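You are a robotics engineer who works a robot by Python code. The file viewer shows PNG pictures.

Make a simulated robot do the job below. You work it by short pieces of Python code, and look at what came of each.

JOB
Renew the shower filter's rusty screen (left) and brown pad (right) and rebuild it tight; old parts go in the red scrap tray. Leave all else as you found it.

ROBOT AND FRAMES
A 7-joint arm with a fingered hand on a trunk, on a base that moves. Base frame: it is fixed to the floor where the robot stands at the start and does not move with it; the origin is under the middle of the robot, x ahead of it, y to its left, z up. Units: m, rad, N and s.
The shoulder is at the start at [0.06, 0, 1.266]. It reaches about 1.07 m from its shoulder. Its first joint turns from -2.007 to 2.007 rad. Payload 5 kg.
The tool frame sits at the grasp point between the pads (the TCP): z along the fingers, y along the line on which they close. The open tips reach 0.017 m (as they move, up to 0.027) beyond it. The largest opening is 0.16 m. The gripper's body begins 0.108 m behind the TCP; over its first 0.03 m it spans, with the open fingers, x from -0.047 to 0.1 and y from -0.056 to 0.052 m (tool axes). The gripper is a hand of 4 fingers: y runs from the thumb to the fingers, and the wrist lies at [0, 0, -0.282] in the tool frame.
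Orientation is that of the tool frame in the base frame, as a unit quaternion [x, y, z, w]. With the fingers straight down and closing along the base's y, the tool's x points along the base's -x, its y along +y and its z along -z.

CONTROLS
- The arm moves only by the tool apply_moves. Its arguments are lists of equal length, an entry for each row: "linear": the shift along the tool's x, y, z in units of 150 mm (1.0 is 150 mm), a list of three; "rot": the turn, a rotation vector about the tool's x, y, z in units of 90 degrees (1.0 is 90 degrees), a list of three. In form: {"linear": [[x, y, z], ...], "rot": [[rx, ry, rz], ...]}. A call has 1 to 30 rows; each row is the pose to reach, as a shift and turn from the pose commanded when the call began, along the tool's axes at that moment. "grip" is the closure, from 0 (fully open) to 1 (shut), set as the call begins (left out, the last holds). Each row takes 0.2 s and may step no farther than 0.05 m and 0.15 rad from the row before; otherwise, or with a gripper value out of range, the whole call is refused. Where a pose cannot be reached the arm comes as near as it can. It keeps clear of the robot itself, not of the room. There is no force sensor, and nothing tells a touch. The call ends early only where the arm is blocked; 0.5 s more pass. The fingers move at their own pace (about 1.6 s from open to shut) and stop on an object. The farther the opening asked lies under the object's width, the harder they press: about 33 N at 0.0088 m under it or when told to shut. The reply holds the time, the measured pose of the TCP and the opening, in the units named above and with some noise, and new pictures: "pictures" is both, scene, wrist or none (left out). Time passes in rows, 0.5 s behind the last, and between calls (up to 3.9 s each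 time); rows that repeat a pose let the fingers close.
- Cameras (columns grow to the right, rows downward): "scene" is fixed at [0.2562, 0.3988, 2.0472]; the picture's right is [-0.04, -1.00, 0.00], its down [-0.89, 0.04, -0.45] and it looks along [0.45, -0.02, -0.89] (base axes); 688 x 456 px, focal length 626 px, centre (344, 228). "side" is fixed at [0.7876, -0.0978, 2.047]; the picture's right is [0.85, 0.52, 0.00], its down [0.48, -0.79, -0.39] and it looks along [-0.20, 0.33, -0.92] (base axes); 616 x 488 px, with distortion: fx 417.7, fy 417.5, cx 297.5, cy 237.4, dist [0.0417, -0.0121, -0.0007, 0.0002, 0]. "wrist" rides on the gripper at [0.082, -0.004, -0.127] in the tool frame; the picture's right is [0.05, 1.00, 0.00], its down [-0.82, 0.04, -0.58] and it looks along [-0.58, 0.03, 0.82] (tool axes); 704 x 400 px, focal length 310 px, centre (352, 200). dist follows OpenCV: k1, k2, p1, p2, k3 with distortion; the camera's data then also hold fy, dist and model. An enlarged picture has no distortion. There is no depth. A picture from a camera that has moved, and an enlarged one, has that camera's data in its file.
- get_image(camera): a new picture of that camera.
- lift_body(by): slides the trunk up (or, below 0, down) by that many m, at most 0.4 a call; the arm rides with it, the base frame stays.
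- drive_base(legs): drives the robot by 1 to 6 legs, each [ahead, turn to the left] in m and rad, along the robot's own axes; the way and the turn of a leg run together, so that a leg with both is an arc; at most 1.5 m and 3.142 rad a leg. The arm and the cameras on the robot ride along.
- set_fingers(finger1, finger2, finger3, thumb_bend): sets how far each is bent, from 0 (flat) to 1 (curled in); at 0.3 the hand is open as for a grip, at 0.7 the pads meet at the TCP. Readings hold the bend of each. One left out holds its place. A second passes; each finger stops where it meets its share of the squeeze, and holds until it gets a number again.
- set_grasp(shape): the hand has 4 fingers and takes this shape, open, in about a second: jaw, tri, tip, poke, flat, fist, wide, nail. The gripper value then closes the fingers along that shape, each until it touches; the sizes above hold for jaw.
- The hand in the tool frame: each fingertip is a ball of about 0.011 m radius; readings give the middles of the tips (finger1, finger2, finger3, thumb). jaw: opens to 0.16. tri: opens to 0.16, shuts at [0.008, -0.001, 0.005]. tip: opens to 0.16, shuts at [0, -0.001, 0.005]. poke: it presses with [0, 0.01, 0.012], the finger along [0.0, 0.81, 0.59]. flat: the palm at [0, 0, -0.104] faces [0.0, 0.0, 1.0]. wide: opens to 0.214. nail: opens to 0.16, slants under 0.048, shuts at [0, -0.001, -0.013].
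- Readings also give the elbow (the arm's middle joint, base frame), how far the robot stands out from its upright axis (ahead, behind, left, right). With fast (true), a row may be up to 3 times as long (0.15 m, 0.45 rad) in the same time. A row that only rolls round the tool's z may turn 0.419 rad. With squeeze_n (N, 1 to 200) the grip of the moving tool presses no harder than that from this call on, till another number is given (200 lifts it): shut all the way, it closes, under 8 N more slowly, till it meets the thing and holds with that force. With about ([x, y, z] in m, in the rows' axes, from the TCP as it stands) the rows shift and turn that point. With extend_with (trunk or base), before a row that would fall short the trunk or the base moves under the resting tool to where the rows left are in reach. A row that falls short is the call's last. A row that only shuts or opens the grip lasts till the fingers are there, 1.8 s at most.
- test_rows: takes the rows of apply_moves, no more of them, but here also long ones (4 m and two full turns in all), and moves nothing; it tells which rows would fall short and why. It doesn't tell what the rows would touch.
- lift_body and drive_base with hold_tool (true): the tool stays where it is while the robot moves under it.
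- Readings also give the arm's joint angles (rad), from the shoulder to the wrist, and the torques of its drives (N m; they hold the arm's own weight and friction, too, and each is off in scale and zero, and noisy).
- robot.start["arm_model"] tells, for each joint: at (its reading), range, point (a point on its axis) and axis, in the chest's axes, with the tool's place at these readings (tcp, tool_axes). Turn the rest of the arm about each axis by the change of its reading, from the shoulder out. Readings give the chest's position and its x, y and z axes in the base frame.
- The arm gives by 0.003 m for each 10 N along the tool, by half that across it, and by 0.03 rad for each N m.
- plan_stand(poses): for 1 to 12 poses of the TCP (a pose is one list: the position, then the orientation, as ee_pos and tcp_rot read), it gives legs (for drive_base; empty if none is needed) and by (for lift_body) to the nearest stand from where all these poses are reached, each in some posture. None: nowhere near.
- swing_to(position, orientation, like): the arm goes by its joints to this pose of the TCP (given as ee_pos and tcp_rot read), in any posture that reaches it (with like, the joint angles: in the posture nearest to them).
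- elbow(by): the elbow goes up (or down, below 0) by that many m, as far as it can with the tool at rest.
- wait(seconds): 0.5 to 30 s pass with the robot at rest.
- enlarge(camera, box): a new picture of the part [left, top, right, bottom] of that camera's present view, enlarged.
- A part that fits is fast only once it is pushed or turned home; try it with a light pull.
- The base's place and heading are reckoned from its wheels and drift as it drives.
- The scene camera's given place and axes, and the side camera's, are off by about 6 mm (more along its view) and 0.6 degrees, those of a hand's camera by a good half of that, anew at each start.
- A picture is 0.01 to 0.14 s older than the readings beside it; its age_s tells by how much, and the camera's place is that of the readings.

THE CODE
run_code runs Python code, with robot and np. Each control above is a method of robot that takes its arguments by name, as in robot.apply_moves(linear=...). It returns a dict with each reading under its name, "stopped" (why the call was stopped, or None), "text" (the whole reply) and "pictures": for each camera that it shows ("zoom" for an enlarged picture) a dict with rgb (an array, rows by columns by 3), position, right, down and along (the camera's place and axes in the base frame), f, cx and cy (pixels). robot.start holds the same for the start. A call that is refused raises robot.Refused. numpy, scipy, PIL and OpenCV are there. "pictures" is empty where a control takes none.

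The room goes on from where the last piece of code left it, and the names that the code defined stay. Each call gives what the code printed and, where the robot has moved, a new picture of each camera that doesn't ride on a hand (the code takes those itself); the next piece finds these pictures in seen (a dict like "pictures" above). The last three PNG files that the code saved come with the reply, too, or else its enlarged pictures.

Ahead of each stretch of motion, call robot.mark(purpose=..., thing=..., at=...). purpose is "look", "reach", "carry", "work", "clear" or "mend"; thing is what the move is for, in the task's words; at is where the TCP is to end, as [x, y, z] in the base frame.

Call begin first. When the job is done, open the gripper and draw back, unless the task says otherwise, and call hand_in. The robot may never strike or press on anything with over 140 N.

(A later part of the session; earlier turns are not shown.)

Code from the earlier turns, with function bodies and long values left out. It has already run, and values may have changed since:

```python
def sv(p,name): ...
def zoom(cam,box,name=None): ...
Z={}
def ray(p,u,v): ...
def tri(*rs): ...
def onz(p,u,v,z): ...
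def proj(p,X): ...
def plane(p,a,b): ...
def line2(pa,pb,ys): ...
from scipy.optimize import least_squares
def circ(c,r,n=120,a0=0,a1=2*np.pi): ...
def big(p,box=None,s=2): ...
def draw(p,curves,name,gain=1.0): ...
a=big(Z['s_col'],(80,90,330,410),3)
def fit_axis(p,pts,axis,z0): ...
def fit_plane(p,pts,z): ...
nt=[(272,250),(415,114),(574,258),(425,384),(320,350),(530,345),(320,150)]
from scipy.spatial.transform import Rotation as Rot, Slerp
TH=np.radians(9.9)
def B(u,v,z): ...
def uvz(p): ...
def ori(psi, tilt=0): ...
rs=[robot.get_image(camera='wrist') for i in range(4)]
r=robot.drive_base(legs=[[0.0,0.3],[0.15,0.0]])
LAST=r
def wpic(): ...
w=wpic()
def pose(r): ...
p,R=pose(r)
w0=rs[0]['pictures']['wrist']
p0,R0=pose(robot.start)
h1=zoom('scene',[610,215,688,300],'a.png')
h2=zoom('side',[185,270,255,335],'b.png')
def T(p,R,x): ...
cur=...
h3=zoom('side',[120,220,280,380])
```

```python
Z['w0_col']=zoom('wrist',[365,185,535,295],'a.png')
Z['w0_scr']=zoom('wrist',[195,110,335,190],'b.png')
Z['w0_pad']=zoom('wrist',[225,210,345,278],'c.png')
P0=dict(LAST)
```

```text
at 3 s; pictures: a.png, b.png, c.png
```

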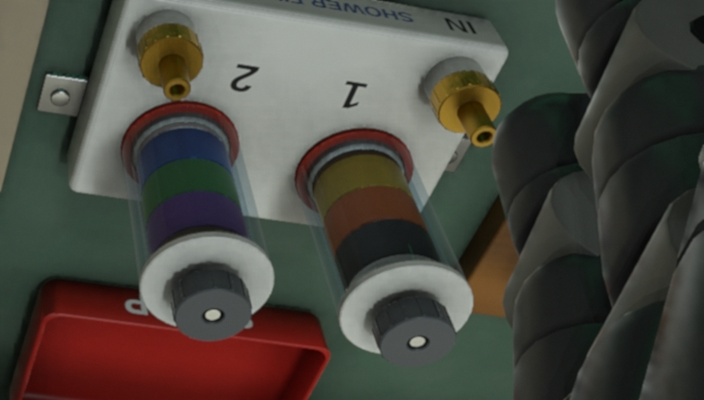

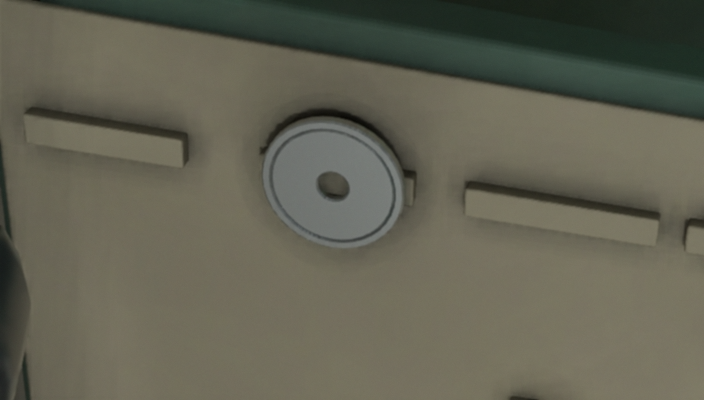

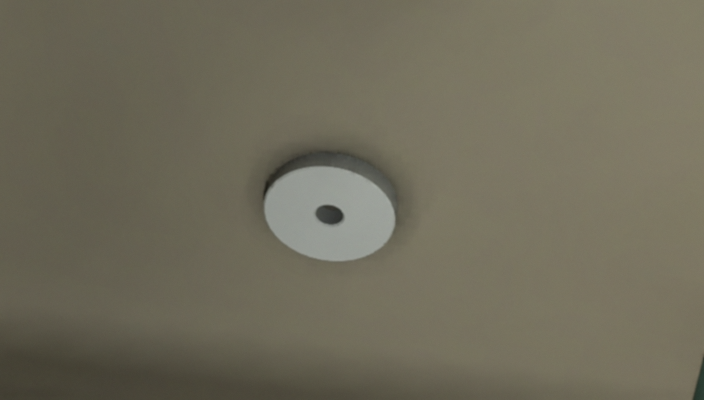

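```python
print('rod1',onz(Z['w0_col'],417,342,1.015),'rod2',onz(Z['w0_col'],212.5,314.5,1.015),'out',onz(Z['w0_col'],177.5,89,0.9516),'screw',onz(Z['w0_col'],61,98,0.8885))
print('scr',onz(Z['w0_scr'],333,185.5,0.8957),'pad',onz(Z['w0_pad'],329.5,214,0.8948))
robot.mark(purpose='reach',thing='nut of the left filter column',at=[0.529,-0.034,1.075])
r=robot.set_grasp(shape='tip');print(r['text']);r1=r
r=robot.lift_body(by=-0.10);print(r['text']);LAST=r;r2=r
w=wpic();sv(w,'a.png');Z['w1']=w
```

```text
rod1 [0.709  0.2057 1.015 ] rod2 [0.7226 0.126  1.015 ] out [0.6725 0.0967 0.9516] screw [0.7361 0.0773 0.8885]
scr [ 0.6778 -0.1154  0.8957] pad [ 0.8596 -0.0444  0.8948]
time_s: 3.5
ee_pos: [0.527, -0.0343, 1.1752]
tcp_rot: [-0.153, 0.988, 0.0, 0.0]
grip_width: 0.1599
shape: tip
bend: [0.04, 0.3, 0.04, 0.25]
fingertips: [[0.03, 0.1215, -0.012], [-0.0002, 0.0899, 0.0059], [-0.03, 0.1217, -0.0116], [0.0002, -0.0932, 0.004]]
joint angles: [0.316, -0.098, -0.264, 2.288, -0.332, 1.11, -2.433]
joint torques: [-0.96, -10.28, -0.24, -11.91, 0.1, 0.2, -0.08]
elbow: [0.1956, 0.0536, 1.6554]
trunk travel left (down, up): [-0.875, 0.115]
robot x, y, heading: [0.1388, 0.0467, 0.302]
stands out: [0.414, 0.302, 0.345, 0.345]
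chest position: [0.1371, 0.0451, 1.266]
chest axes: [[0.9533, 0.3021, 0.0], [-0.3021, 0.9533, 0.0], [0.0, 0.0, 1.0]]
time_s: 5.3
ee_pos: [0.5265, -0.0344, 1.0775]
tcp_rot: [-0.153, 0.988, 0.0, 0.0]
grip_width: 0.1599
shape: tip
bend: [0.02, 0.3, 0.02, 0.3]
fingertips: [[0.0304, 0.1248, -0.0143], [-0.0002, 0.0899, 0.0059], [-0.0303, 0.1245, -0.0148], [0.0002, -0.0932, 0.004]]
joint angles: [0.318, -0.096, -0.264, 2.286, -0.332, 1.11, -2.433]
joint torques: [-0.57, -10.22, -0.63, -11.05, 0.12, 0.05, 0.03]
elbow: [0.1967, 0.0527, 1.5538]
trunk travel left (down, up): [-0.775, 0.215]
robot x, y, heading: [0.1388, 0.0467, 0.302]
stands out: [0.414, 0.302, 0.345, 0.345]
chest position: [0.1383, 0.0446, 1.1673]
chest axes: [[0.9533, 0.3021, -0.0002], [-0.3021, 0.9533, 0.0001], [0.0002, 0.0, 1.0]]
at 5 s; pictures: scene, side, a.png
```

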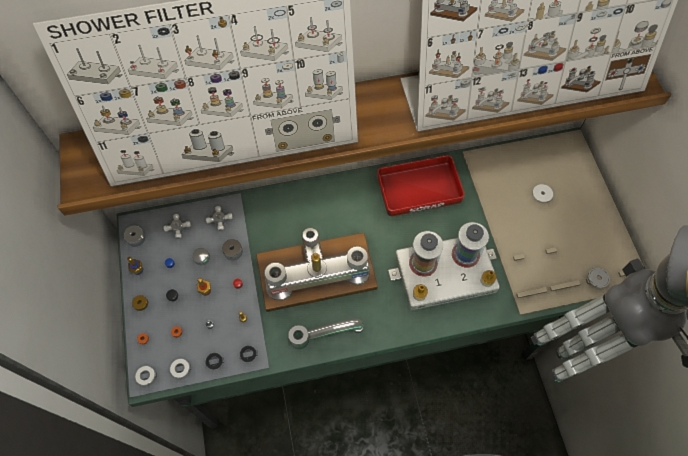

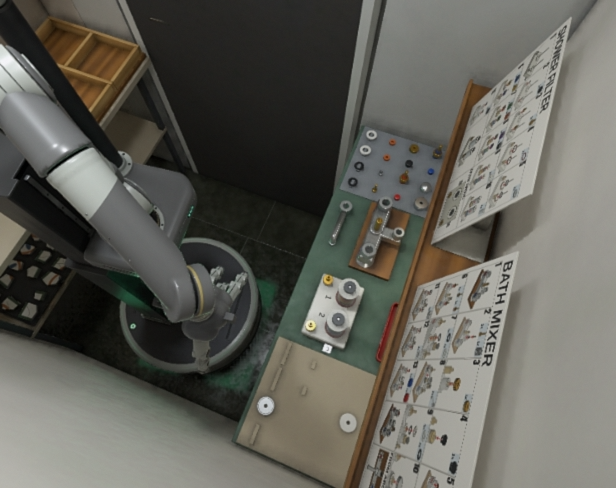

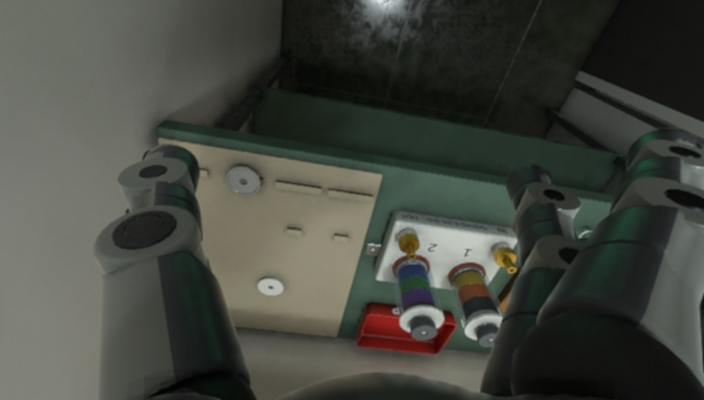

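```python
Z['w1_col']=zoom('wrist',[355,215,595,351],'a.png')
Z['w1_mat']=zoom('wrist',[150,140,430,299],'b.png')
Z['s_all']=zoom('scene',[390,200,520,315],'c.png')
P1=dict(LAST)
```

```text
at 5 s; pictures: a.png, b.png, c.png
```

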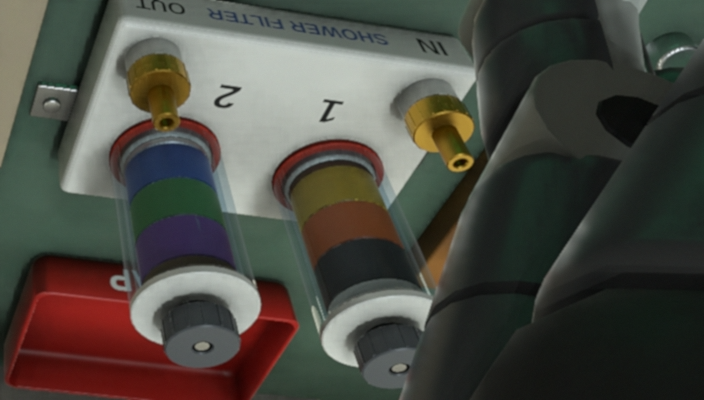

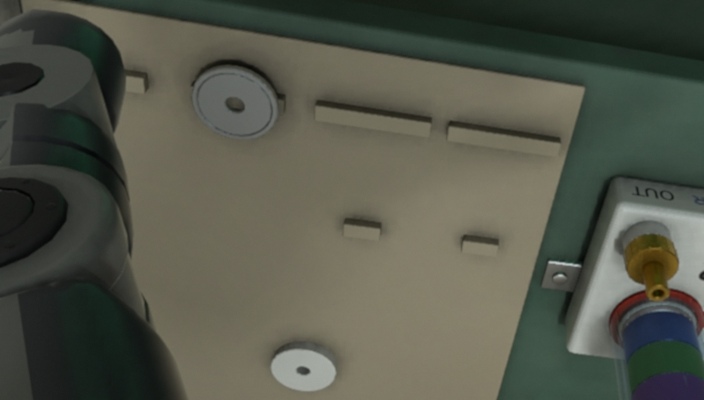

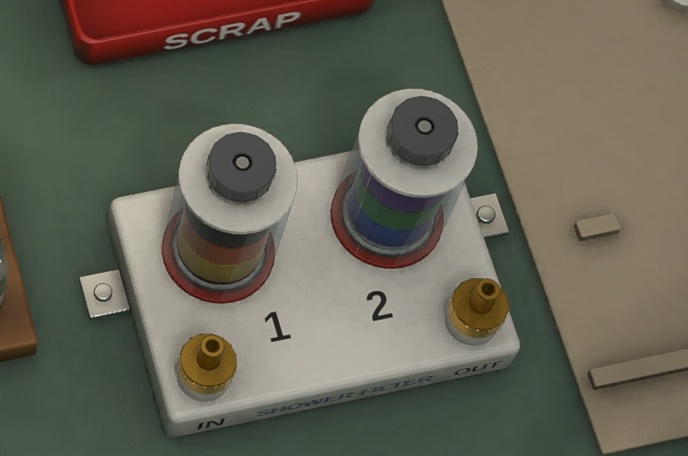

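```python
def orth(M):
    u_,s_,vt=np.linalg.svd(M);return Rot.from_matrix(u_@vt)
MR0=orth(np.array([[0.0513,0.9987,-0.0005],[-0.8149,0.0414,-0.5783],[-0.5775,0.0303,0.8158]]).T);MP0=np.array([0.0825,-0.0037,-0.1273])
def campose(p): return np.array(p['position'],float),orth(np.array([p['right'],p['down'],p['along']]).T)
def toolpose(r,pic=None):
    p,R=pose(r)
    if pic is None: return p,R
    cp,cR=campose(pic);R2=cR*MR0.inv();Rm=R*Rot.from_rotvec(0.6*(R.inv()*R2).as_rotvec())
    return 0.5*(p+cp-Rm.apply(MP0)),Rm
VIEWS={};OBS=[]
def addview(name,r,pic): VIEWS[name]=toolpose(r,pic)
def ob(view,pic,lm,u,v,sig=1.0): OBS.append((view,lm,np.array([(u-pic['cx'])/pic['f'],(v-pic['cy'])/pic['f']]),sig/pic['f']))
addview('w0',P0,Z['w0_col']);addview('w1',P1,Z['w1_col'])
for lm,uv in dict(rod1=(220.5,174),rod2=(496,118.5),out=(592,366),screw=(589,251),n1=(273,422),n2=(427,390)).items(): ob('scene',Z['s_col'],lm,*uv,sig=1.5 if lm[0]!='n' else 3)
for lm,uv in dict(rod1=(302,90.5),rod2=(233,283.5),out=(65,313),screw=(164.5,462),inn=(173,32.5),n1=(171,153),n2=(132,259)).items(): ob('side',Z['d_col'],lm,*uv,sig=1.2 if lm[0]!='n' else 3)
ob('scene',Z['s_all'],'inn',211.5,345.5,1.5)
ob('scene',Z['s_scr'],'scr',304,224,1.5);ob('side',Z['d_scr'],'scr',245.5,246)
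ob('scene',Z['s_pad'],'pad',330.5,227.5,1.5);ob('side',Z['d_pad'],'pad',319.5,436)
ob('scene',Z['s_scr'],'matfr',673,286,3);ob('side',Z['d_scr'],'matfr',69,460,2)
ob('scene',Z['s_all'],'matfl',604,453,2);ob('w1',Z['w1_mat'],'matfl',584,87,1.5)
ob('scene',Z['s_tray'],'board',126,126,1.5);ob('side',Z['d_tray'],'board',283,133,1.5)
for lm,uv in dict(rod1=(417,342),rod2=(212.5,314.5),out=(177.5,89),screw=(61,98),inn=(484.5,136.5),n1=(354,95),n2=(245,78)).items(): ob('w0',Z['w0_col'],lm,*uv,sig=1.0 if lm[0]!='n' else 2)
ob('w0',Z['w0_scr'],'scr',333,185.5);ob('w0',Z['w0_pad'],'pad',329.5,214)
for lm,uv in dict(rod1=(400,367.5),rod2=(202.5,346),out=(166,123.5),screw=(52,104),inn=(461,162),n1=(331,110),n2=(228,96)).items(): ob('w1',Z['w1_col'],lm,*uv,sig=1.0 if lm[0]!='n' else 2)
ob('w1',Z['w1_mat'],'scr',235,103.5);ob('w1',Z['w1_mat'],'pad',303.5,370.5)
FIX={'scene':campose(Z['s_col']),'side':campose(Z['d_col'])}
TOOLOBS=[]   # (point in tool frame, normalized image xy, sigma)
LM={};CAL={}
def BA(verbose=True):
    global MP,MR
    lms=sorted({o[1] for o in OBS});vs=sorted(VIEWS)
    def cams(x):
        C={}
        for i,k in enumerate(['scene','side']): C[k]=(FIX[k][0]+x[6*i:6*i+3],Rot.from_rotvec(x[6*i+3:6*i+6])*FIX[k][1])
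        mp=MP0+x[12:15];mR=Rot.from_rotvec(x[15:18])*MR0
        for i,k in enumerate(vs):
            d=x[18+6*i:24+6*i];p=VIEWS[k][0]+d[:3];R=Rot.from_rotvec(d[3:])*VIEWS[k][1]
            C[k]=(p+R.apply(mp),R*mR)
        return {k:(a_,b_.as_matrix()) for k,(a_,b_) in C.items()},mp,mR
    n0=18+6*len(vs)
    C,_,_=cams(np.zeros(n0))
    L0=[]
    for l in lms:
        if l in LM: L0.append(LM[l]);continue
        rr=[]
        for o in OBS:
            if o[1]==l: d=C[o[0]][1]@np.r_[o[2],1];rr.append((C[o[0]][0],d/np.linalg.norm(d)))
        L0.append(tri(*rr)[0])
    sig=np.r_[[.008]*3,[.009]*3,[.008]*3,[.009]*3,[.003]*3,[.005]*3,np.tile([.0007]*3+[.0012]*3,len(vs))]
    li={l:i for i,l in enumerate(lms)}
    def res(x):
        C,mp,mR=cams(x);L=x[n0:].reshape(-1,3);out=[x[:n0]/sig]
        for vw,l,xy,s in OBS:
            q=(L[li[l]]-C[vw][0])@C[vw][1];out.append((q[:2]/q[2]-xy)/s)
        for X,xy,s in TOOLOBS:
            q=mR.inv().apply(X-mp);out.append((q[:2]/q[2]-xy)/s)
        return np.concatenate(out)
    s=least_squares(res,np.r_[np.zeros(n0),np.ravel(L0)],x_scale=0.001)
    C,MP,MR=cams(s.x);CAL.update(C)
    sd=np.sqrt(np.diag(np.linalg.inv(s.jac.T@s.jac)))
    for l,i in li.items(): LM[l]=s.x[n0+3*i:n0+3*i+3]
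    if verbose:
        print('cost',2*s.cost,'n',len(s.fun)-len(s.x));print('scene',s.x[:6],'side',s.x[6:12]);print('mount',s.x[12:18],'sd',sd[12:18])
        for l,i in li.items(): print(l,LM[l],'uvz',uvz(LM[l]),'sd',sd[n0+3*i:n0+3*i+3])
        e=s.fun[n0:n0+2*len(OBS)].reshape(-1,2)
        print([(o[0],o[1],np.round(q,1)) for o,q in zip(OBS,e) if np.abs(q).max()>2.2])
        print('view shifts',{k:np.round(s.x[18+6*i:24+6*i]*1000,1) for i,k in enumerate(vs)})
    return s
BA();
```

```text
cost 14.732290136693342 n 48
scene [-0.0022  0.0046  0.0029  0.008   0.0118  0.0025] side [-0.0032  0.0005 -0.0101  0.001   0.0023 -0.0004]
mount [-0.0005 -0.0009 -0.001   0.0025 -0.0035  0.0007] sd [0.0028 0.0028 0.0029 0.0038 0.0041 0.0039]
board [0.8713 0.2596 1.1561] uvz [0.9029 0.106  1.1561] sd [0.0042 0.0038 0.0045]
inn [0.6724 0.2474 0.9218] uvz [0.7049 0.1281 0.9218] sd [0.0036 0.0037 0.0045]
matfl [0.633  0.0468 0.8533] uvz [ 0.6316 -0.0628  0.8533] sd [0.0037 0.0035 0.0052]
matfr [ 0.6814 -0.2307  0.8511] uvz [ 0.6316 -0.3444  0.8511] sd [0.0038 0.0038 0.0057]
n1 [0.6963 0.2082 0.8807] uvz [0.7217 0.0854 0.8807] sd [0.0038 0.0038 0.0048]
n2 [0.7059 0.1557 0.8803] uvz [0.7221 0.032  0.8803] sd [0.0038 0.0036 0.0048]
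out [0.6961 0.1101 0.9224] uvz [ 0.7046 -0.0112  0.9224] sd [0.0036 0.0034 0.0044]
pad [ 0.9013 -0.0439  0.8602] uvz [ 0.8803 -0.1982  0.8602] sd [0.0044 0.0037 0.0051]
rod1 [0.7392 0.2334 0.987 ] uvz [0.7684 0.1029 0.987 ] sd [0.0037 0.0036 0.0042]
rod2 [0.7547 0.1454 0.9869] uvz [0.7685 0.0135 0.9869] sd [0.0037 0.0035 0.0041]
scr [ 0.7002 -0.121   0.864 ] uvz [ 0.6689 -0.2396  0.864 ] sd [0.0037 0.0035 0.0049]
screw [0.7645 0.088  0.8548] uvz [ 0.7683 -0.0447  0.8548] sd [0.0039 0.0036 0.005 ]
[]
view shifts {'w0': array([-0. ,  0.1,  0.3,  0. , -0.3,  0.2]), 'w1': array([ 0. , -0.1, -0.3, -0.1,  0.1, -0.2])}
at 5 s; pictures: none, as the robot has not moved
```

```python
def P5(q): return B(*q[:3]),ori(q[3],q[4])
CUR=np.r_[uvz(np.array([0.5272,-0.0342,1.0765])),np.degrees(0.3071-TH),0.0]
CMD=P5(CUR)
LOG=[]
def dense(wps,blend):
    # wps: list of (5-vector, speed for the leg that ends there); rounded corners
    Q=[np.array(w[0],float) for w in wps];sp=[w[1] for w in wps];pts=[];vs=[]
    def ln(a,b): return max(np.linalg.norm((b-a)[:3]),1e-6)
    s=Q[0]
    for i in range(1,len(Q)):
        if i<len(Q)-1:
            bl=wps[i][2] if len(wps[i])>2 else blend
            f1=min(0.5,bl/ln(Q[i-1],Q[i]));f2=min(0.5,bl/ln(Q[i],Q[i+1]))
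            a_=Q[i]+(Q[i-1]-Q[i])*f1;b_=Q[i]+(Q[i+1]-Q[i])*f2
        else: a_=Q[i]
        for t in np.linspace(0,1,60,endpoint=False): pts.append(s+(a_-s)*t);vs.append(sp[i])
        if i<len(Q)-1:
            for t in np.linspace(0,1,30,endpoint=False): pts.append((1-t)**2*a_+2*t*(1-t)*Q[i]+t*t*b_);vs.append(sp[i]*(1-t)+sp[i+1]*t)
            s=b_
    pts.append(Q[-1]);vs.append(sp[-1]);return np.array(pts),np.array(vs)
def timed(wps,blend=0.03,acc=0.45,wmax=0.68):
    pts,vs=dense(wps,blend);d=np.diff(pts,axis=0)
    dl=np.linalg.norm(d[:,:3],axis=1);da=np.radians(np.hypot(d[:,3],d[:,4]))
    ds=np.maximum(np.maximum(dl,da*0.22/wmax),1e-9)
    vl=np.minimum(0.22,vs[:-1]*ds/np.maximum(dl,1e-12));v=np.r_[0,np.minimum(vl[:-1],vl[1:]),0]
    for i in range(len(ds)): v[i+1]=min(v[i+1],np.sqrt(v[i]**2+2*acc*ds[i]))
    for i in range(len(ds)-1,-1,-1): v[i]=min(v[i],np.sqrt(v[i+1]**2+2*acc*ds[i]))
    t=np.r_[0,np.cumsum(2*ds/np.maximum(v[:-1]+v[1:],1e-6))];n=max(1,int(np.ceil(t[-1]/0.2)))
    tt=np.linspace(0,t[-1],n+1)[1:]
    return np.stack([np.interp(tt,t,pts[:,k]) for k in range(5)],1)
def rows_of(qs):
    p0,R0=CMD;lin=[];rot=[];prev=np.zeros(3)
    for q in qs:
        p,R=P5(q);lin.append((R0.inv().apply(p-p0)/0.15).tolist())
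        rv=(R0.inv()*R).as_rotvec();n=np.linalg.norm(rv)
        if n>1e-6:
            alt=rv*(1-2*np.pi/n)
            if np.linalg.norm(alt-prev)<np.linalg.norm(rv-prev): rv=alt
        prev=rv;rot.append((rv/(np.pi/2)).tolist())
    return lin,rot
def G(wd): return float(np.clip(1-wd/0.16,0,1))
def status(r):
    p,R=pose(r)
    print('t',r['time_s'],'uvz',uvz(p),'err mm',np.round(uvz(p-CMD[0])*1000,1),'rot err mrad',np.round(uvz((R*CMD[1].inv()).as_rotvec())*1000,0),'w',r['grip_width'],'stop',r['stopped'])
    print('   j',r['joint angles'],'tq',r['joint torques'],'elbow',np.round(uvz(np.array(r['elbow'])),3),'tips',r['fingertips'][1],r['fingertips'][3])
def send(qs,grip=None,sq=None,quiet=False,**kw):
    global CUR,CMD,LAST
    qs=list(qs)
    while qs:
        part,qs=qs[:30],qs[30:]
        lin,rot=rows_of(part);a=dict(linear=lin,rot=rot,**kw)
        if grip is not None: a['grip']=grip
        if sq is not None: a['squeeze_n']=sq
        r=robot.apply_moves(**a);LAST=r
        CUR=np.array(part[-1],float);CMD=P5(CUR);LOG.append((CUR.copy(),r))
        if not quiet or r['stopped']: status(r)
        if r['stopped']: print(r['text']);raise RuntimeError('stopped: '+str(r['stopped']))
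    return r
def path(*wps,blend=0.03,**kw): return timed([(CUR,0.2)]+list(wps),blend,**kw)
def mark(purpose,thing,q): robot.mark(purpose=purpose,thing=thing,at=[round(float(x),4) for x in B(*q[:3])])
def test(qs):
    idx=np.unique(np.linspace(0,len(qs)-1,min(30,len(qs))).astype(int));lin,rot=rows_of([qs[i] for i in idx]);print(robot.test_rows(linear=lin,rot=rot)['text'])
tgt=[0.768,0.103,1.035,-130,0]
qs=path(([0.70,0.05,1.07,-95,0],0.2),(tgt,0.15),blend=0.06);print(len(qs));test(qs)
mark('reach','nut of the left filter column',tgt)
r=send(qs,grip=G(0.048));print(r['fingertips'],r['bend'])
w=wpic();sv(w,'a.png');Z['w2']=w;P2=r
```

```text
21
every row is in reach
fingertips at the last pose, as now bent (base frame): [[0.862, 0.197, 1.049], [0.816, 0.188, 1.028], [0.832, 0.145, 1.049], [0.658, 0.28, 1.03]]
t 9.9 uvz [0.7686 0.1014 1.0345] err mm [ 0.6 -1.6 -0.5] rot err mrad [-3.  3. -3.] w 0.0488 stop None
   j [-0.141, 0.494, -0.19, 1.639, -0.229, 1.201, 0.424] tq [-0.92, -25.58, -1.7, -11.43, 0.05, -0.12, 0.0] elbow [0.412 0.082 1.49 ] tips [-0.0001, 0.0344, 0.0055] [0.0002, -0.0367, 0.0041]
[[0.0301, 0.1233, -0.013], [-0.0001, 0.0344, 0.0055], [-0.0305, 0.1231, -0.0138], [0.0002, -0.0367, 0.0041]] [0.02, 0.58, 0.02, 0.58]
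at 10 s; pictures: scene, side, a.png
```

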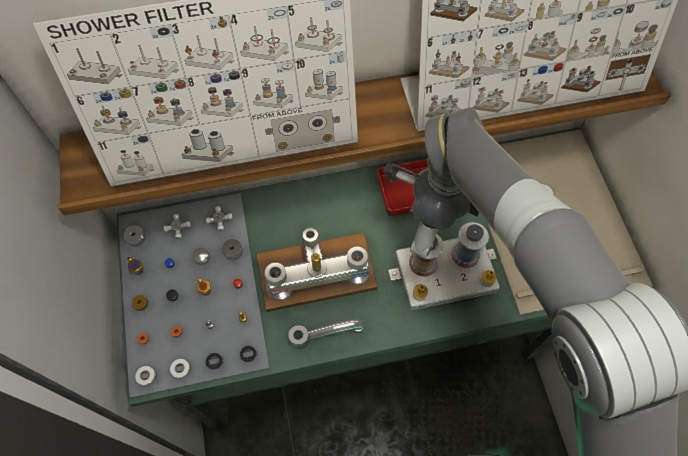

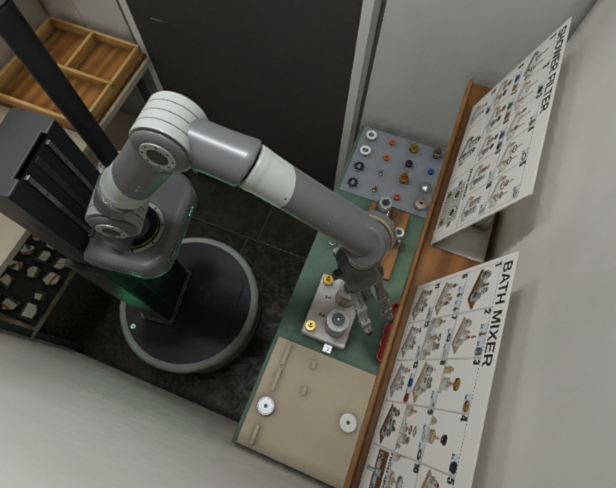

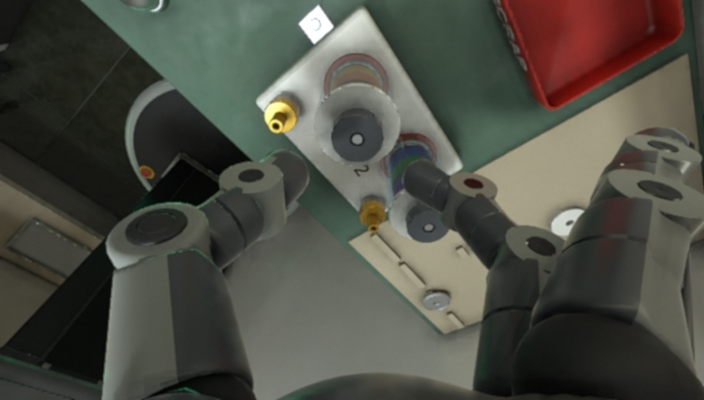

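```python
Z['w2_col']=zoom('wrist',[250,85,470,210],'a.png')
Z['w2_b']=zoom('wrist',[330,190,600,343],'b.png')
Z['w2_c']=zoom('wrist',[240,130,460,255])
p,R=toolpose(P2,w)
def sphere_outline(cam,c,rad,n=60):
    o=np.array(cam['position']);d=c-o;L=np.linalg.norm(d);d/=L
    e1=np.cross(d,[0,0,1.]);e1/=np.linalg.norm(e1);e2=np.cross(d,e1);t=np.linspace(0,2*np.pi,n)
    return c-d*rad*rad/L+rad*np.sqrt(1-(rad/L)**2)*(np.outer(np.cos(t),e1)+np.outer(np.sin(t),e2))
def wcam(pic,p,R):
    q=dict(pic);M=(R*MR).as_matrix();q.update(position=p+R.apply(MP),right=M[:,0],down=M[:,1],along=M[:,2]);return q
q=big(wcam(Z['w2_c'],p,R),None,2)
draw(q,[sphere_outline(q,T(p,R,np.array(P2['fingertips'][i])),0.011) for i in (1,3)],'c.png',1.8)
```

```text
at 10 s; pictures: a.png, b.png, c.png
```

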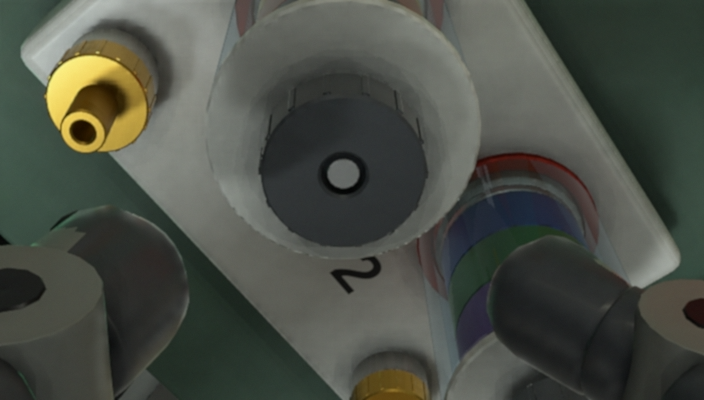

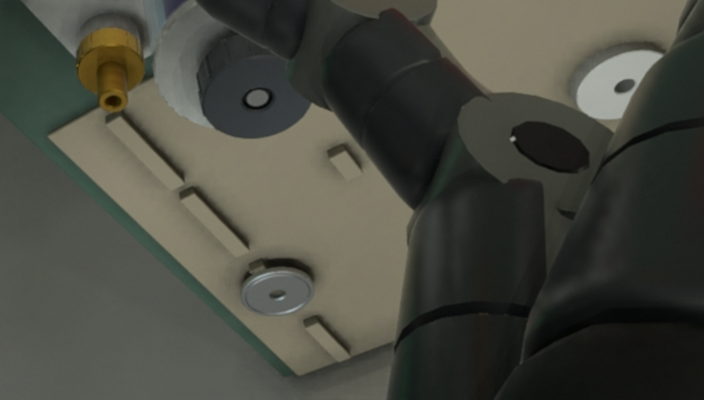

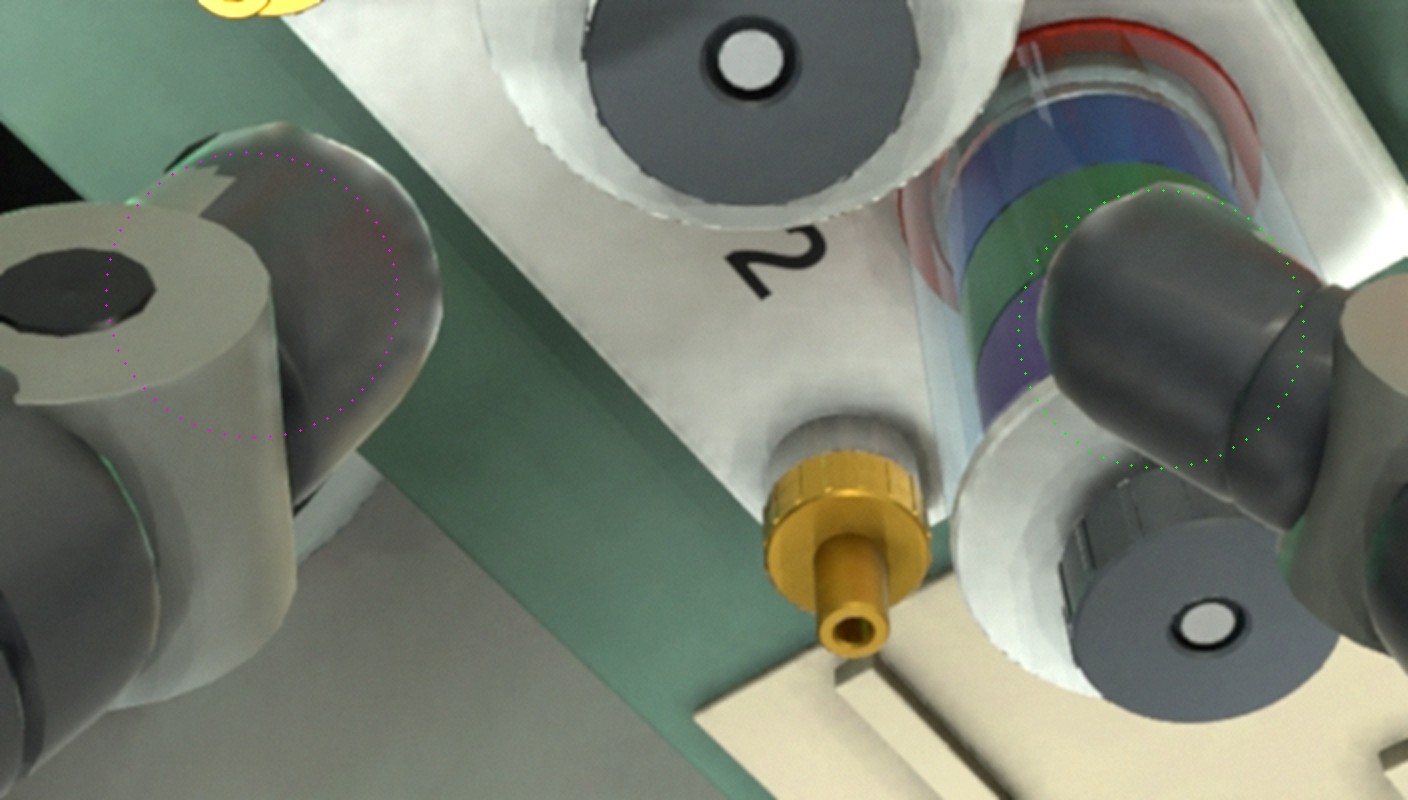

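```python
addview('w2',P2,Z['w2_col'])
ob('w2',Z['w2_col'],'rod1',343.5,173.5);ob('w2',Z['w2_col'],'inn',83,131.5);ob('w2',Z['w2_col'],'n2',356,275,3)
ob('w2',Z['w2_b'],'rod2',258,97.5);ob('w2',Z['w2_b'],'out',114,100.5);ob('w2',Z['w2_b'],'scr',277.5,294.5);ob('w2',Z['w2_b'],'pad',625,86,1.5)
ob('w2',Z['w2_b'],'matfl',49,136,1.5);ob('w2',Z['w2_b'],'matfr',299,376,2)
def tob(pic,X,u,v,sig): TOOLOBS.append((np.array(X,float),np.array([(u-pic['cx'])/pic['f'],(v-pic['cy'])/pic['f']]),sig/pic['f']))
tob(q,[0,0.0344,0.0055],1177,318,10);tob(q,[0,-0.0367,0.0041],281,283,10)
BA();
```

```text
cost 19.560041119215544 n 70
scene [-0.003   0.0056  0.0038  0.0067  0.0103  0.0036] side [-0.0022  0.0005 -0.007   0.0002  0.001   0.0015]
mount [-0.0008 -0.0024 -0.002   0.003  -0.0052 -0.0006] sd [0.0009 0.0007 0.0013 0.0014 0.0023 0.0028]
board [0.8729 0.26   1.1568] uvz [0.9046 0.106  1.1568] sd [0.0018 0.0015 0.0031]
inn [0.6738 0.247  0.9223] uvz [0.7062 0.1275 0.9223] sd [0.0008 0.0008 0.0014]
matfl [0.6353 0.0461 0.8523] uvz [ 0.6338 -0.0638  0.8523] sd [0.0008 0.0008 0.0019]
matfr [ 0.684  -0.2319  0.8519] uvz [ 0.6339 -0.346   0.8519] sd [0.0012 0.0014 0.0025]
n1 [0.698  0.2079 0.8809] uvz [0.7234 0.0848 0.8809] sd [0.001 0.001 0.002]
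n2 [0.7074 0.1551 0.8809] uvz [0.7236 0.0312 0.8809] sd [0.0008 0.0008 0.0018]
out [0.6982 0.1098 0.9221] uvz [ 0.7067 -0.0119  0.9221] sd [0.0006 0.0006 0.0015]
pad [ 0.9039 -0.0445  0.8606] uvz [ 0.8828 -0.1992  0.8606] sd [0.0011 0.001  0.0019]
rod1 [0.7408 0.2333 0.9875] uvz [0.7699 0.1025 0.9875] sd [0.0007 0.0008 0.0014]
rod2 [0.7565 0.1452 0.9873] uvz [0.7702 0.013  0.9873] sd [0.0006 0.0007 0.0014]
scr [ 0.7026 -0.1222  0.8636] uvz [ 0.6711 -0.2412  0.8636] sd [0.0008 0.0009 0.0018]
screw [0.7667 0.0876 0.855 ] uvz [ 0.7703 -0.0455  0.855 ] sd [0.0008 0.0007 0.0018]
[]
view shifts {'w0': array([-0.1,  0.2,  0.2,  0.1, -0.3,  0.3]), 'w1': array([ 0. , -0.1, -0.6, -0.1,  0.2, -0.2]), 'w2': array([ 0.1, -0.1,  0.4, -0.2,  0.1, -0.1])}
at 10 s; pictures: none, as the robot has not moved
```

```python
def cal(pic,view):
    q=dict(pic);o,M=CAL[view];q.update(position=o,right=M[:,0],down=M[:,1],along=M[:,2]);return q
a2=cal(a,'scene');ax=onz(a2,421.5,251.5,LM['rod1'][2])[:2]
print('nut top',fit_axis(a2,nt,ax,0.987))
for n,pts,z in [('nut bottom',[(257,320),(300,392),(360,424),(420,431),(490,415),(545,375)],1.0),
 ('sleeve top',[(133,310),(395,75),(670,335),(410,567),(200,150),(600,175),(200,480),(600,500)],1.0),
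 ('black/orange',[(165,478),(240,595),(380,637),(480,610),(545,553)],0.96),
 ('orange/yellow',[(146,560),(215,670),(350,718),(450,700),(520,640)],0.94),
 ('yellow bottom',[(125,620),(190,745),(325,795),(430,770),(500,690)],0.92),
 ('screen rim outer',[(107,620),(180,765),(325,826),(440,790),(518,700)],0.92),
 ('oring outer',[(57,630),(130,810),(320,885),(480,830),(568,670),(100,510)],0.915)]:
    print(n,fit_axis(a2,pts,ax,z))
w1=big(cal(Z['w1_col'],'w1'),(80,90,300,390),3)
w2=big(cal(Z['w2_col'],'w2'),(190,0,500,280),3)
R1=LM['rod1'];R2=LM['rod2']
def cz(R_,z,r_,n=50): return circ([R_[0],R_[1],z],r_,n)
draw(w1,[cz(R2,0.9875,0.016),cz(R2,0.9735,0.016),cz(R2,0.9735,0.028),np.vstack([cz(R2,z,0.0215) for z in (0.891,0.913,0.935,0.957)]),cz(R2,0.884,0.029)],'a.png',1.8)
draw(w2,[cz(R1,0.9875,0.016),cz(R1,0.9735,0.016),cz(R1,0.9735,0.028)],'b.png',1.8)
```

```text
nut top (array([0.9879, 0.0155]), np.float64(0.0004744554904455231))
nut bottom (array([0.9784, 0.0166]), np.float64(0.0004490212430783812))
sleeve top (array([0.97  , 0.0283]), np.float64(0.0005621154091801639))
black/orange (array([0.9367, 0.0221]), np.float64(0.00031107684524059667))
orange/yellow (array([0.9153, 0.0225]), np.float64(0.0002386975125622942))
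yellow bottom (array([0.8907, 0.0216]), np.float64(0.0002716430349100109))
screen rim outer (array([0.8877, 0.0235]), np.float64(0.0004103787473235601))
oring outer (array([0.8818, 0.0286]), np.float64(0.0004788775748854404))
at 10 s; pictures: a.png, b.png
```

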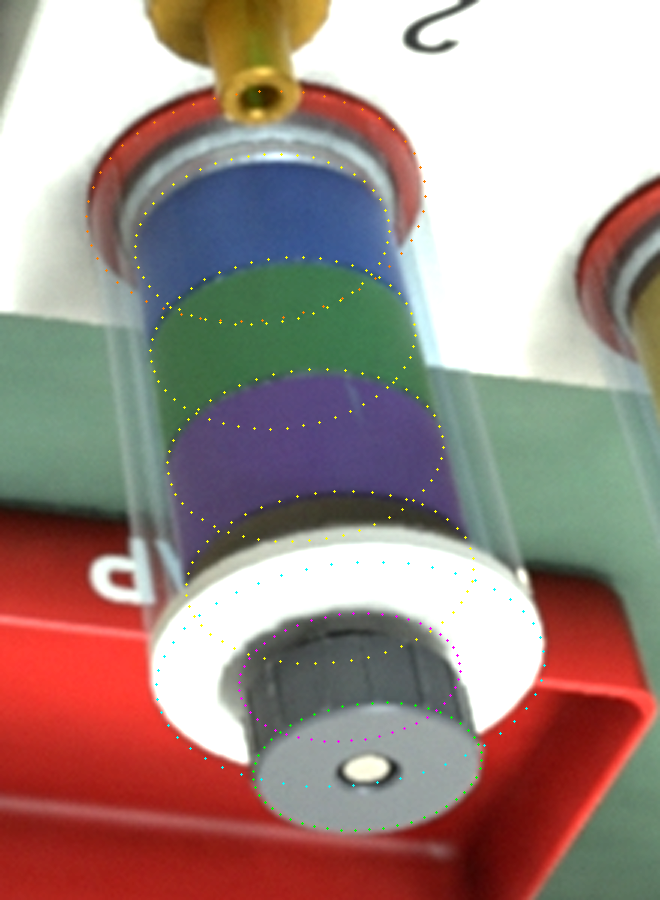

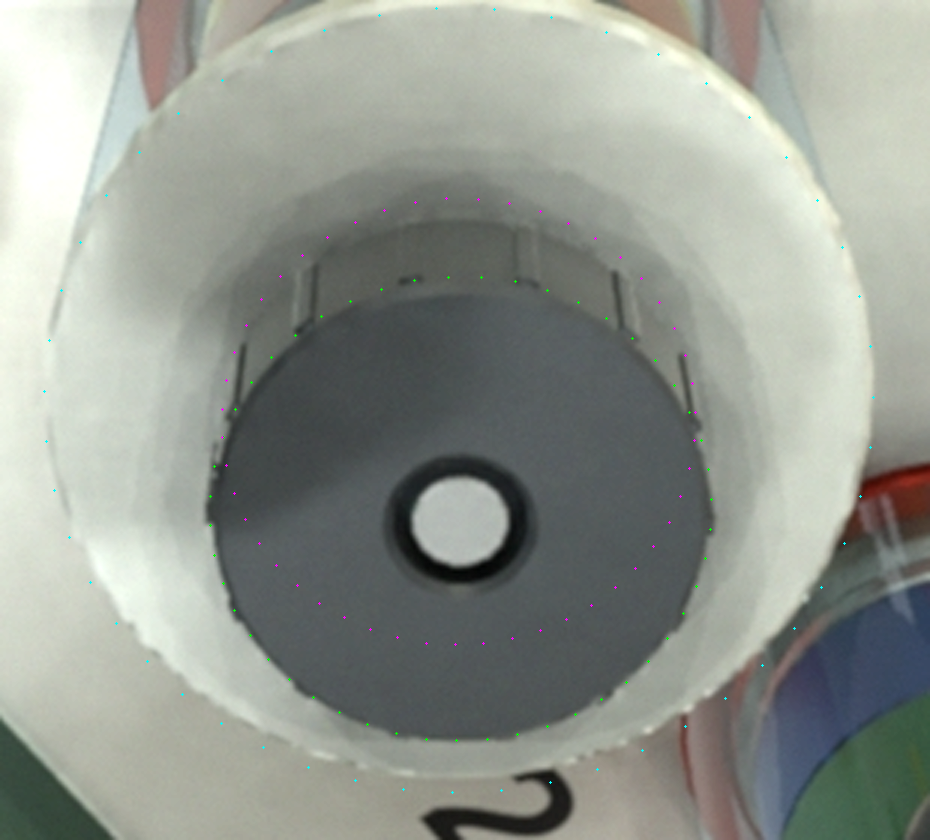

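```python
tgt=[0.7697,0.1033,0.989,-130,0]
mark('reach','nut of the left filter column',tgt)
r=send(path((tgt,0.08)))
def look(name=None,box=[242,130,462,255]):
    pic=zoom('wrist',box);p,R=toolpose(LAST,pic)
    return pic,p,R
pic,p,R=look();Z['w3']=pic;P3=r
q=big(wcam(pic,p,R),None,2)
draw(q,[sphere_outline(q,T(p,R,np.array(r['fingertips'][i])),rad) for i,rad in ((1,.011),(3,.013))]+[cz(R1,0.988,0.0155),T(p,R,np.array([0,0,p[2]-0.9875]))],'a.png',1.8)
```

```text
t 11.2 uvz [0.7697 0.1046 0.9869] err mm [ 0.   1.3 -2.1] rot err mrad [-3.  3. -1.] w 0.0488 stop None
   j [-0.134, 0.553, -0.18, 1.674, -0.178, 1.086, 0.452] tq [-1.0, -26.57, -1.85, -10.59, 0.09, -0.07, 0.01] elbow [0.434 0.084 1.475] tips [-0.0001, 0.0344, 0.0055] [0.0002, -0.0367, 0.0041]
at 11 s; pictures: scene, side, a.png
```

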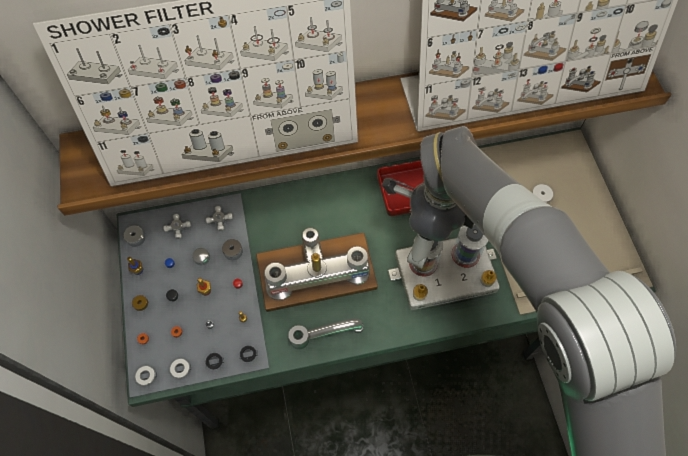

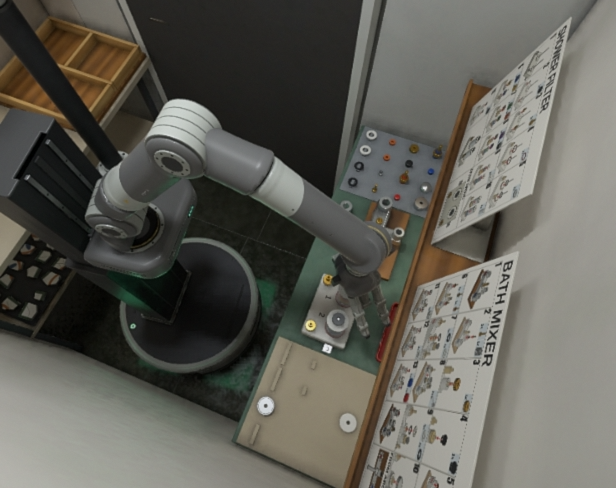

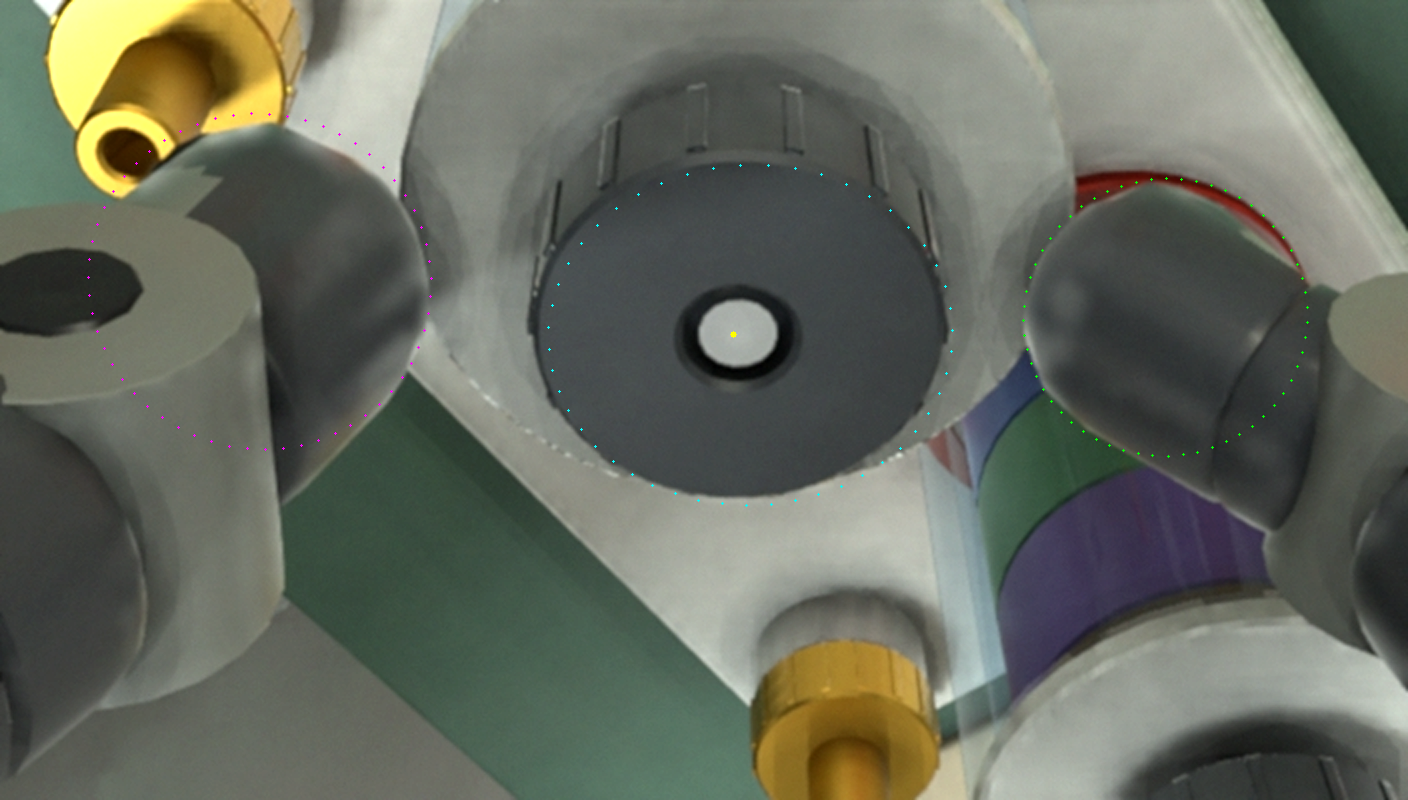

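```python
addview('w3',P3,Z['w3']);ob('w3',q,'rod1',738.5,333,2);ob('w3',q,'inn',128,152,3)
def hold(n=1): return [CUR.copy() for i in range(n)]
def roll(psi,dz=0.0,wmax=0.38,first=0.12):
    tot=np.radians(abs(psi-CUR[3]));n=2
    while True:
        st=np.minimum(np.minimum(first*np.arange(1,n+1),0.16*np.arange(n,0,-1)),wmax)
        if st.sum()>=tot: break
        n+=1
    f=np.cumsum(st)/st.sum()
    return [CUR+np.array([0,0,dz*x,(psi-CUR[3])*x,0]) for x in f]
mark('work','nut of the left filter column',CUR)
r=send(hold(1),grip=G(0.020));print(r['bend'])
pic,p,R=look();sv(pic,'a.png');Z['w4']=pic
r=send(roll(55,first=0.08));print(r['bend'])
pic,p,R=look();sv(big(pic),'b.png');Z['w5']=pic;P5r=r
```

```text
t 12.7 uvz [0.7708 0.1013 0.9886] err mm [ 1.1 -2.  -0.4] rot err mrad [-10.  -8.  -5.] w 0.0324 stop None
   j [-0.141, 0.548, -0.185, 1.681, -0.182, 1.072, 0.466] tq [-1.73, -25.37, -0.42, -9.1, 0.49, 0.93, -0.14] elbow [0.433 0.084 1.477] tips [0.0003, 0.0277, 0.007] [-0.0003, -0.0268, 0.003]
[0.15, 0.61, 0.17, 0.62]
t 15.5 uvz [0.7702 0.1042 0.9886] err mm [ 0.5  0.9 -0.4] rot err mrad [4. 6. 1.] w 0.0328 stop None
   j [0.377, 0.602, 0.501, 1.667, -0.637, 1.129, -2.463] tq [0.66, -24.34, 1.58, -9.17, -0.78, 0.45, -0.07] elbow [ 0.447 -0.015  1.465] tips [-0.0005, 0.0275, 0.0071] [-0.0002, -0.0268, 0.0039]
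[0.28, 0.62, 0.19, 0.62]
at 15 s; pictures: scene, side, a.png, b.png
```

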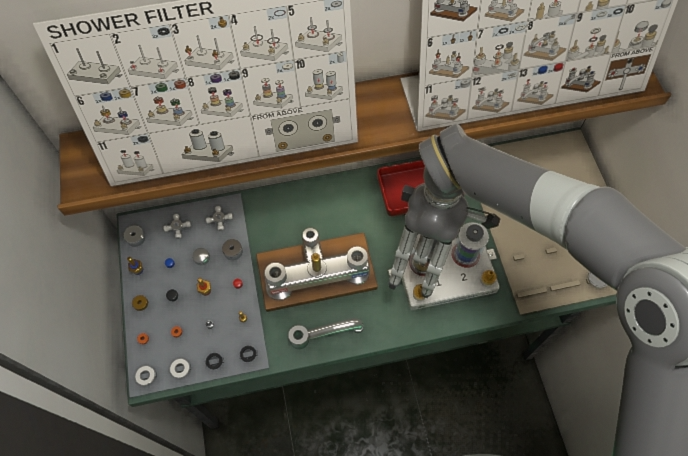

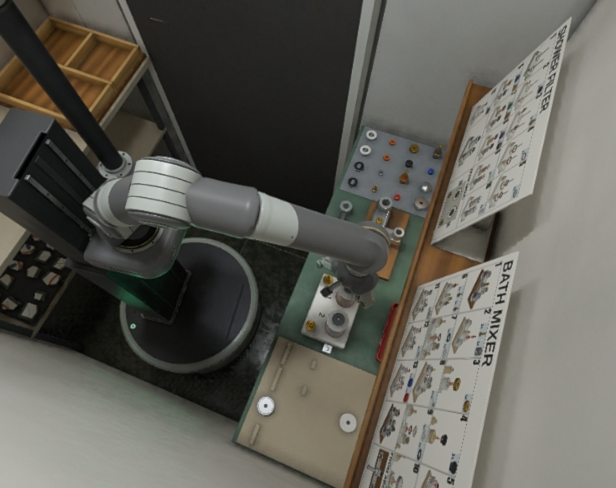

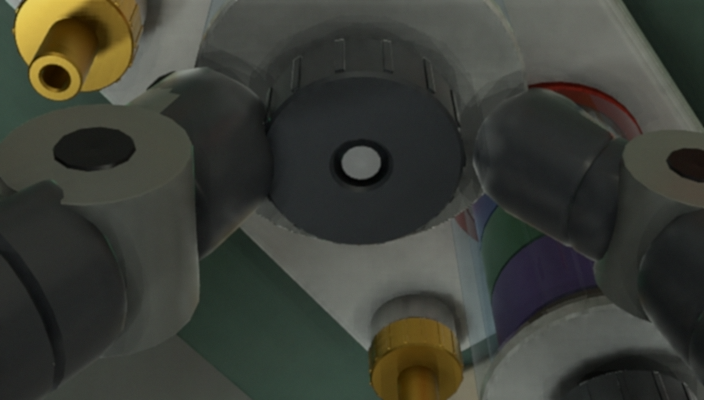

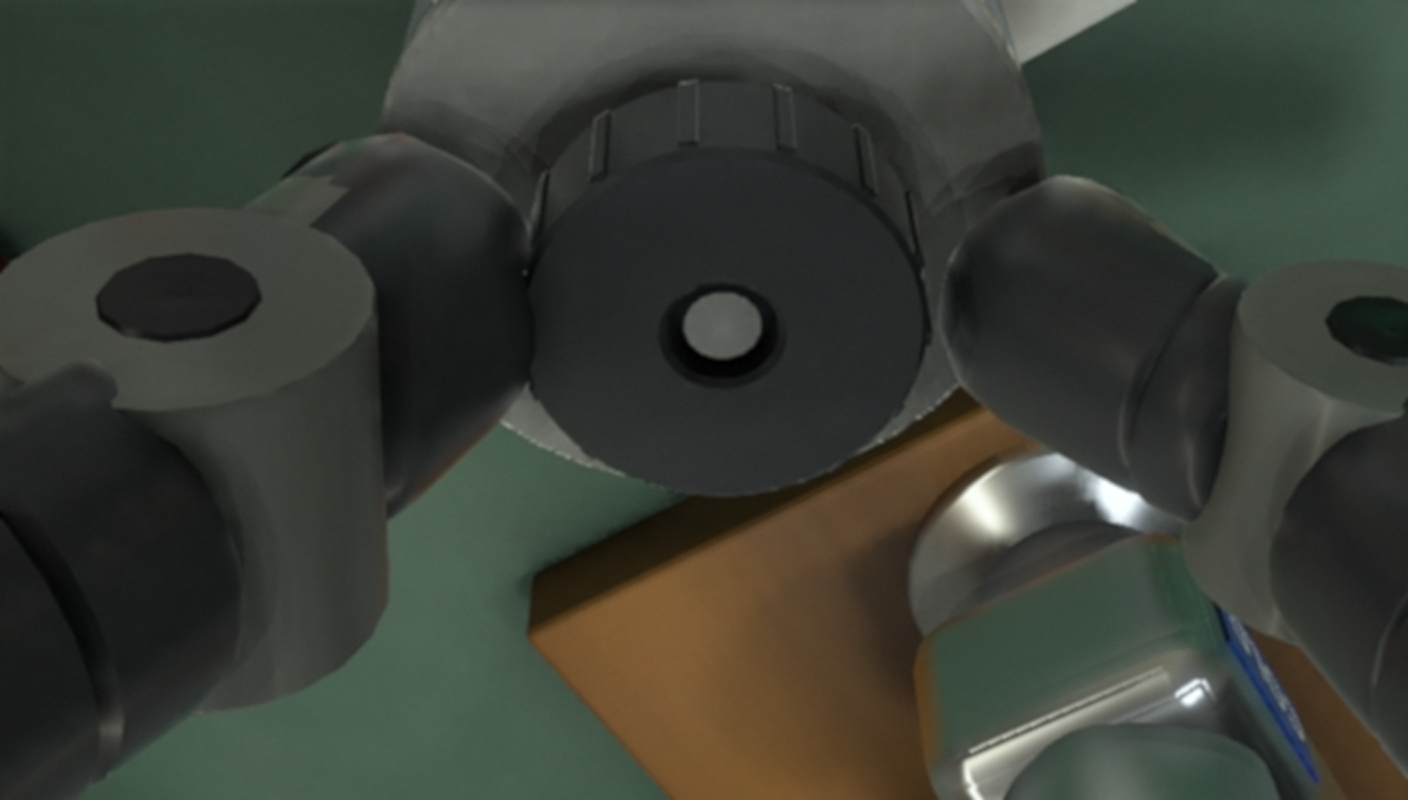

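```python
for c_,r_ in LOG: print(r_['fingertips'],r_['bend'],r_['chest position'])
q=big(Z['w5'])
addview('w5',P5r,Z['w5']);ob('w5',q,'rod1',722.5,326,2)
TOOLOBS[:]=[(X,xy,s*1.5) for X,xy,s in TOOLOBS]
BA();
sv(wpic(),'a.png');zoom('scene',[370,170,510,310],'b.png');
```

```text
[[0.0301, 0.1233, -0.013], [-0.0001, 0.0344, 0.0055], [-0.0305, 0.1231, -0.0138], [0.0002, -0.0367, 0.0041]] [0.02, 0.58, 0.02, 0.58] [0.1382, 0.0446, 1.1673]
[[0.0301, 0.1233, -0.013], [-0.0001, 0.0344, 0.0055], [-0.0305, 0.1231, -0.0138], [0.0002, -0.0367, 0.0041]] [0.02, 0.58, 0.02, 0.58] [0.1382, 0.0447, 1.1673]
[[0.03, 0.1073, -0.0011], [0.0003, 0.0277, 0.007], [-0.0302, 0.1039, 0.0005], [-0.0003, -0.0268, 0.003]] [0.15, 0.61, 0.17, 0.62] [0.1384, 0.0446, 1.1673]
[[0.0301, 0.0937, 0.0037], [-0.0005, 0.0275, 0.0071], [-0.0302, 0.102, 0.002], [-0.0002, -0.0268, 0.0039]] [0.28, 0.62, 0.19, 0.62] [0.1382, 0.0449, 1.1673]
cost 22.904967222449578 n 76
scene [-0.0042  0.0078  0.0068  0.0062  0.0102  0.0034] side [-0.0018  0.0009 -0.0037 -0.      0.001   0.0014]
mount [ 0.0003 -0.0023 -0.0026  0.0028 -0.0062 -0.0007] sd [0.0007 0.0005 0.0015 0.0013 0.002  0.0023]
board [0.8735 0.2612 1.1574] uvz [0.9054 0.1071 1.1574] sd [0.0017 0.0013 0.0031]
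inn [0.6738 0.2481 0.9223] uvz [0.7065 0.1286 0.9223] sd [0.0005 0.0005 0.0016]
matfl [0.6352 0.0466 0.8522] uvz [ 0.6337 -0.0633  0.8522] sd [0.0007 0.0007 0.002 ]
matfr [ 0.684  -0.2321  0.852 ] uvz [ 0.6339 -0.3463  0.852 ] sd [0.0012 0.0014 0.0025]
n1 [0.6981 0.2089 0.8808] uvz [0.7237 0.0858 0.8808] sd [0.0009 0.0009 0.0021]
n2 [0.7076 0.1559 0.8809] uvz [0.7239 0.0319 0.8809] sd [0.0007 0.0006 0.0019]
out [0.6983 0.1105 0.9221] uvz [ 0.7069 -0.0113  0.9221] sd [0.0005 0.0005 0.0016]
pad [ 0.9046 -0.0442  0.8606] uvz [ 0.8835 -0.1991  0.8606] sd [0.001  0.0008 0.0019]
rod1 [0.741  0.2345 0.9878] uvz [0.7703 0.1036 0.9878] sd [0.0004 0.0005 0.0015]
rod2 [0.7568 0.146  0.9875] uvz [0.7707 0.0137 0.9875] sd [0.0005 0.0005 0.0015]
scr [ 0.7026 -0.1222  0.8636] uvz [ 0.6712 -0.2411  0.8636] sd [0.0008 0.0008 0.0019]
screw [0.767  0.0882 0.8549] uvz [ 0.7707 -0.045   0.8549] sd [0.0007 0.0005 0.0019]
[]
view shifts {'w0': array([-0. ,  0.3,  0.4,  0.2, -0.4,  0.3]), 'w1': array([ 0.2,  0. , -0.6, -0.1,  0.2, -0.1]), 'w2': array([-0.2,  0.4,  0.2,  0. ,  0.1, -0.2]), 'w3': array([ 0.2, -0.4,  0.2, -0. ,  0.1,  0. ]), 'w5': array([-0.1, -0.4, -0.3, -0. ,  0. , -0. ])}
at 15 s; pictures: a.png, b.png
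```

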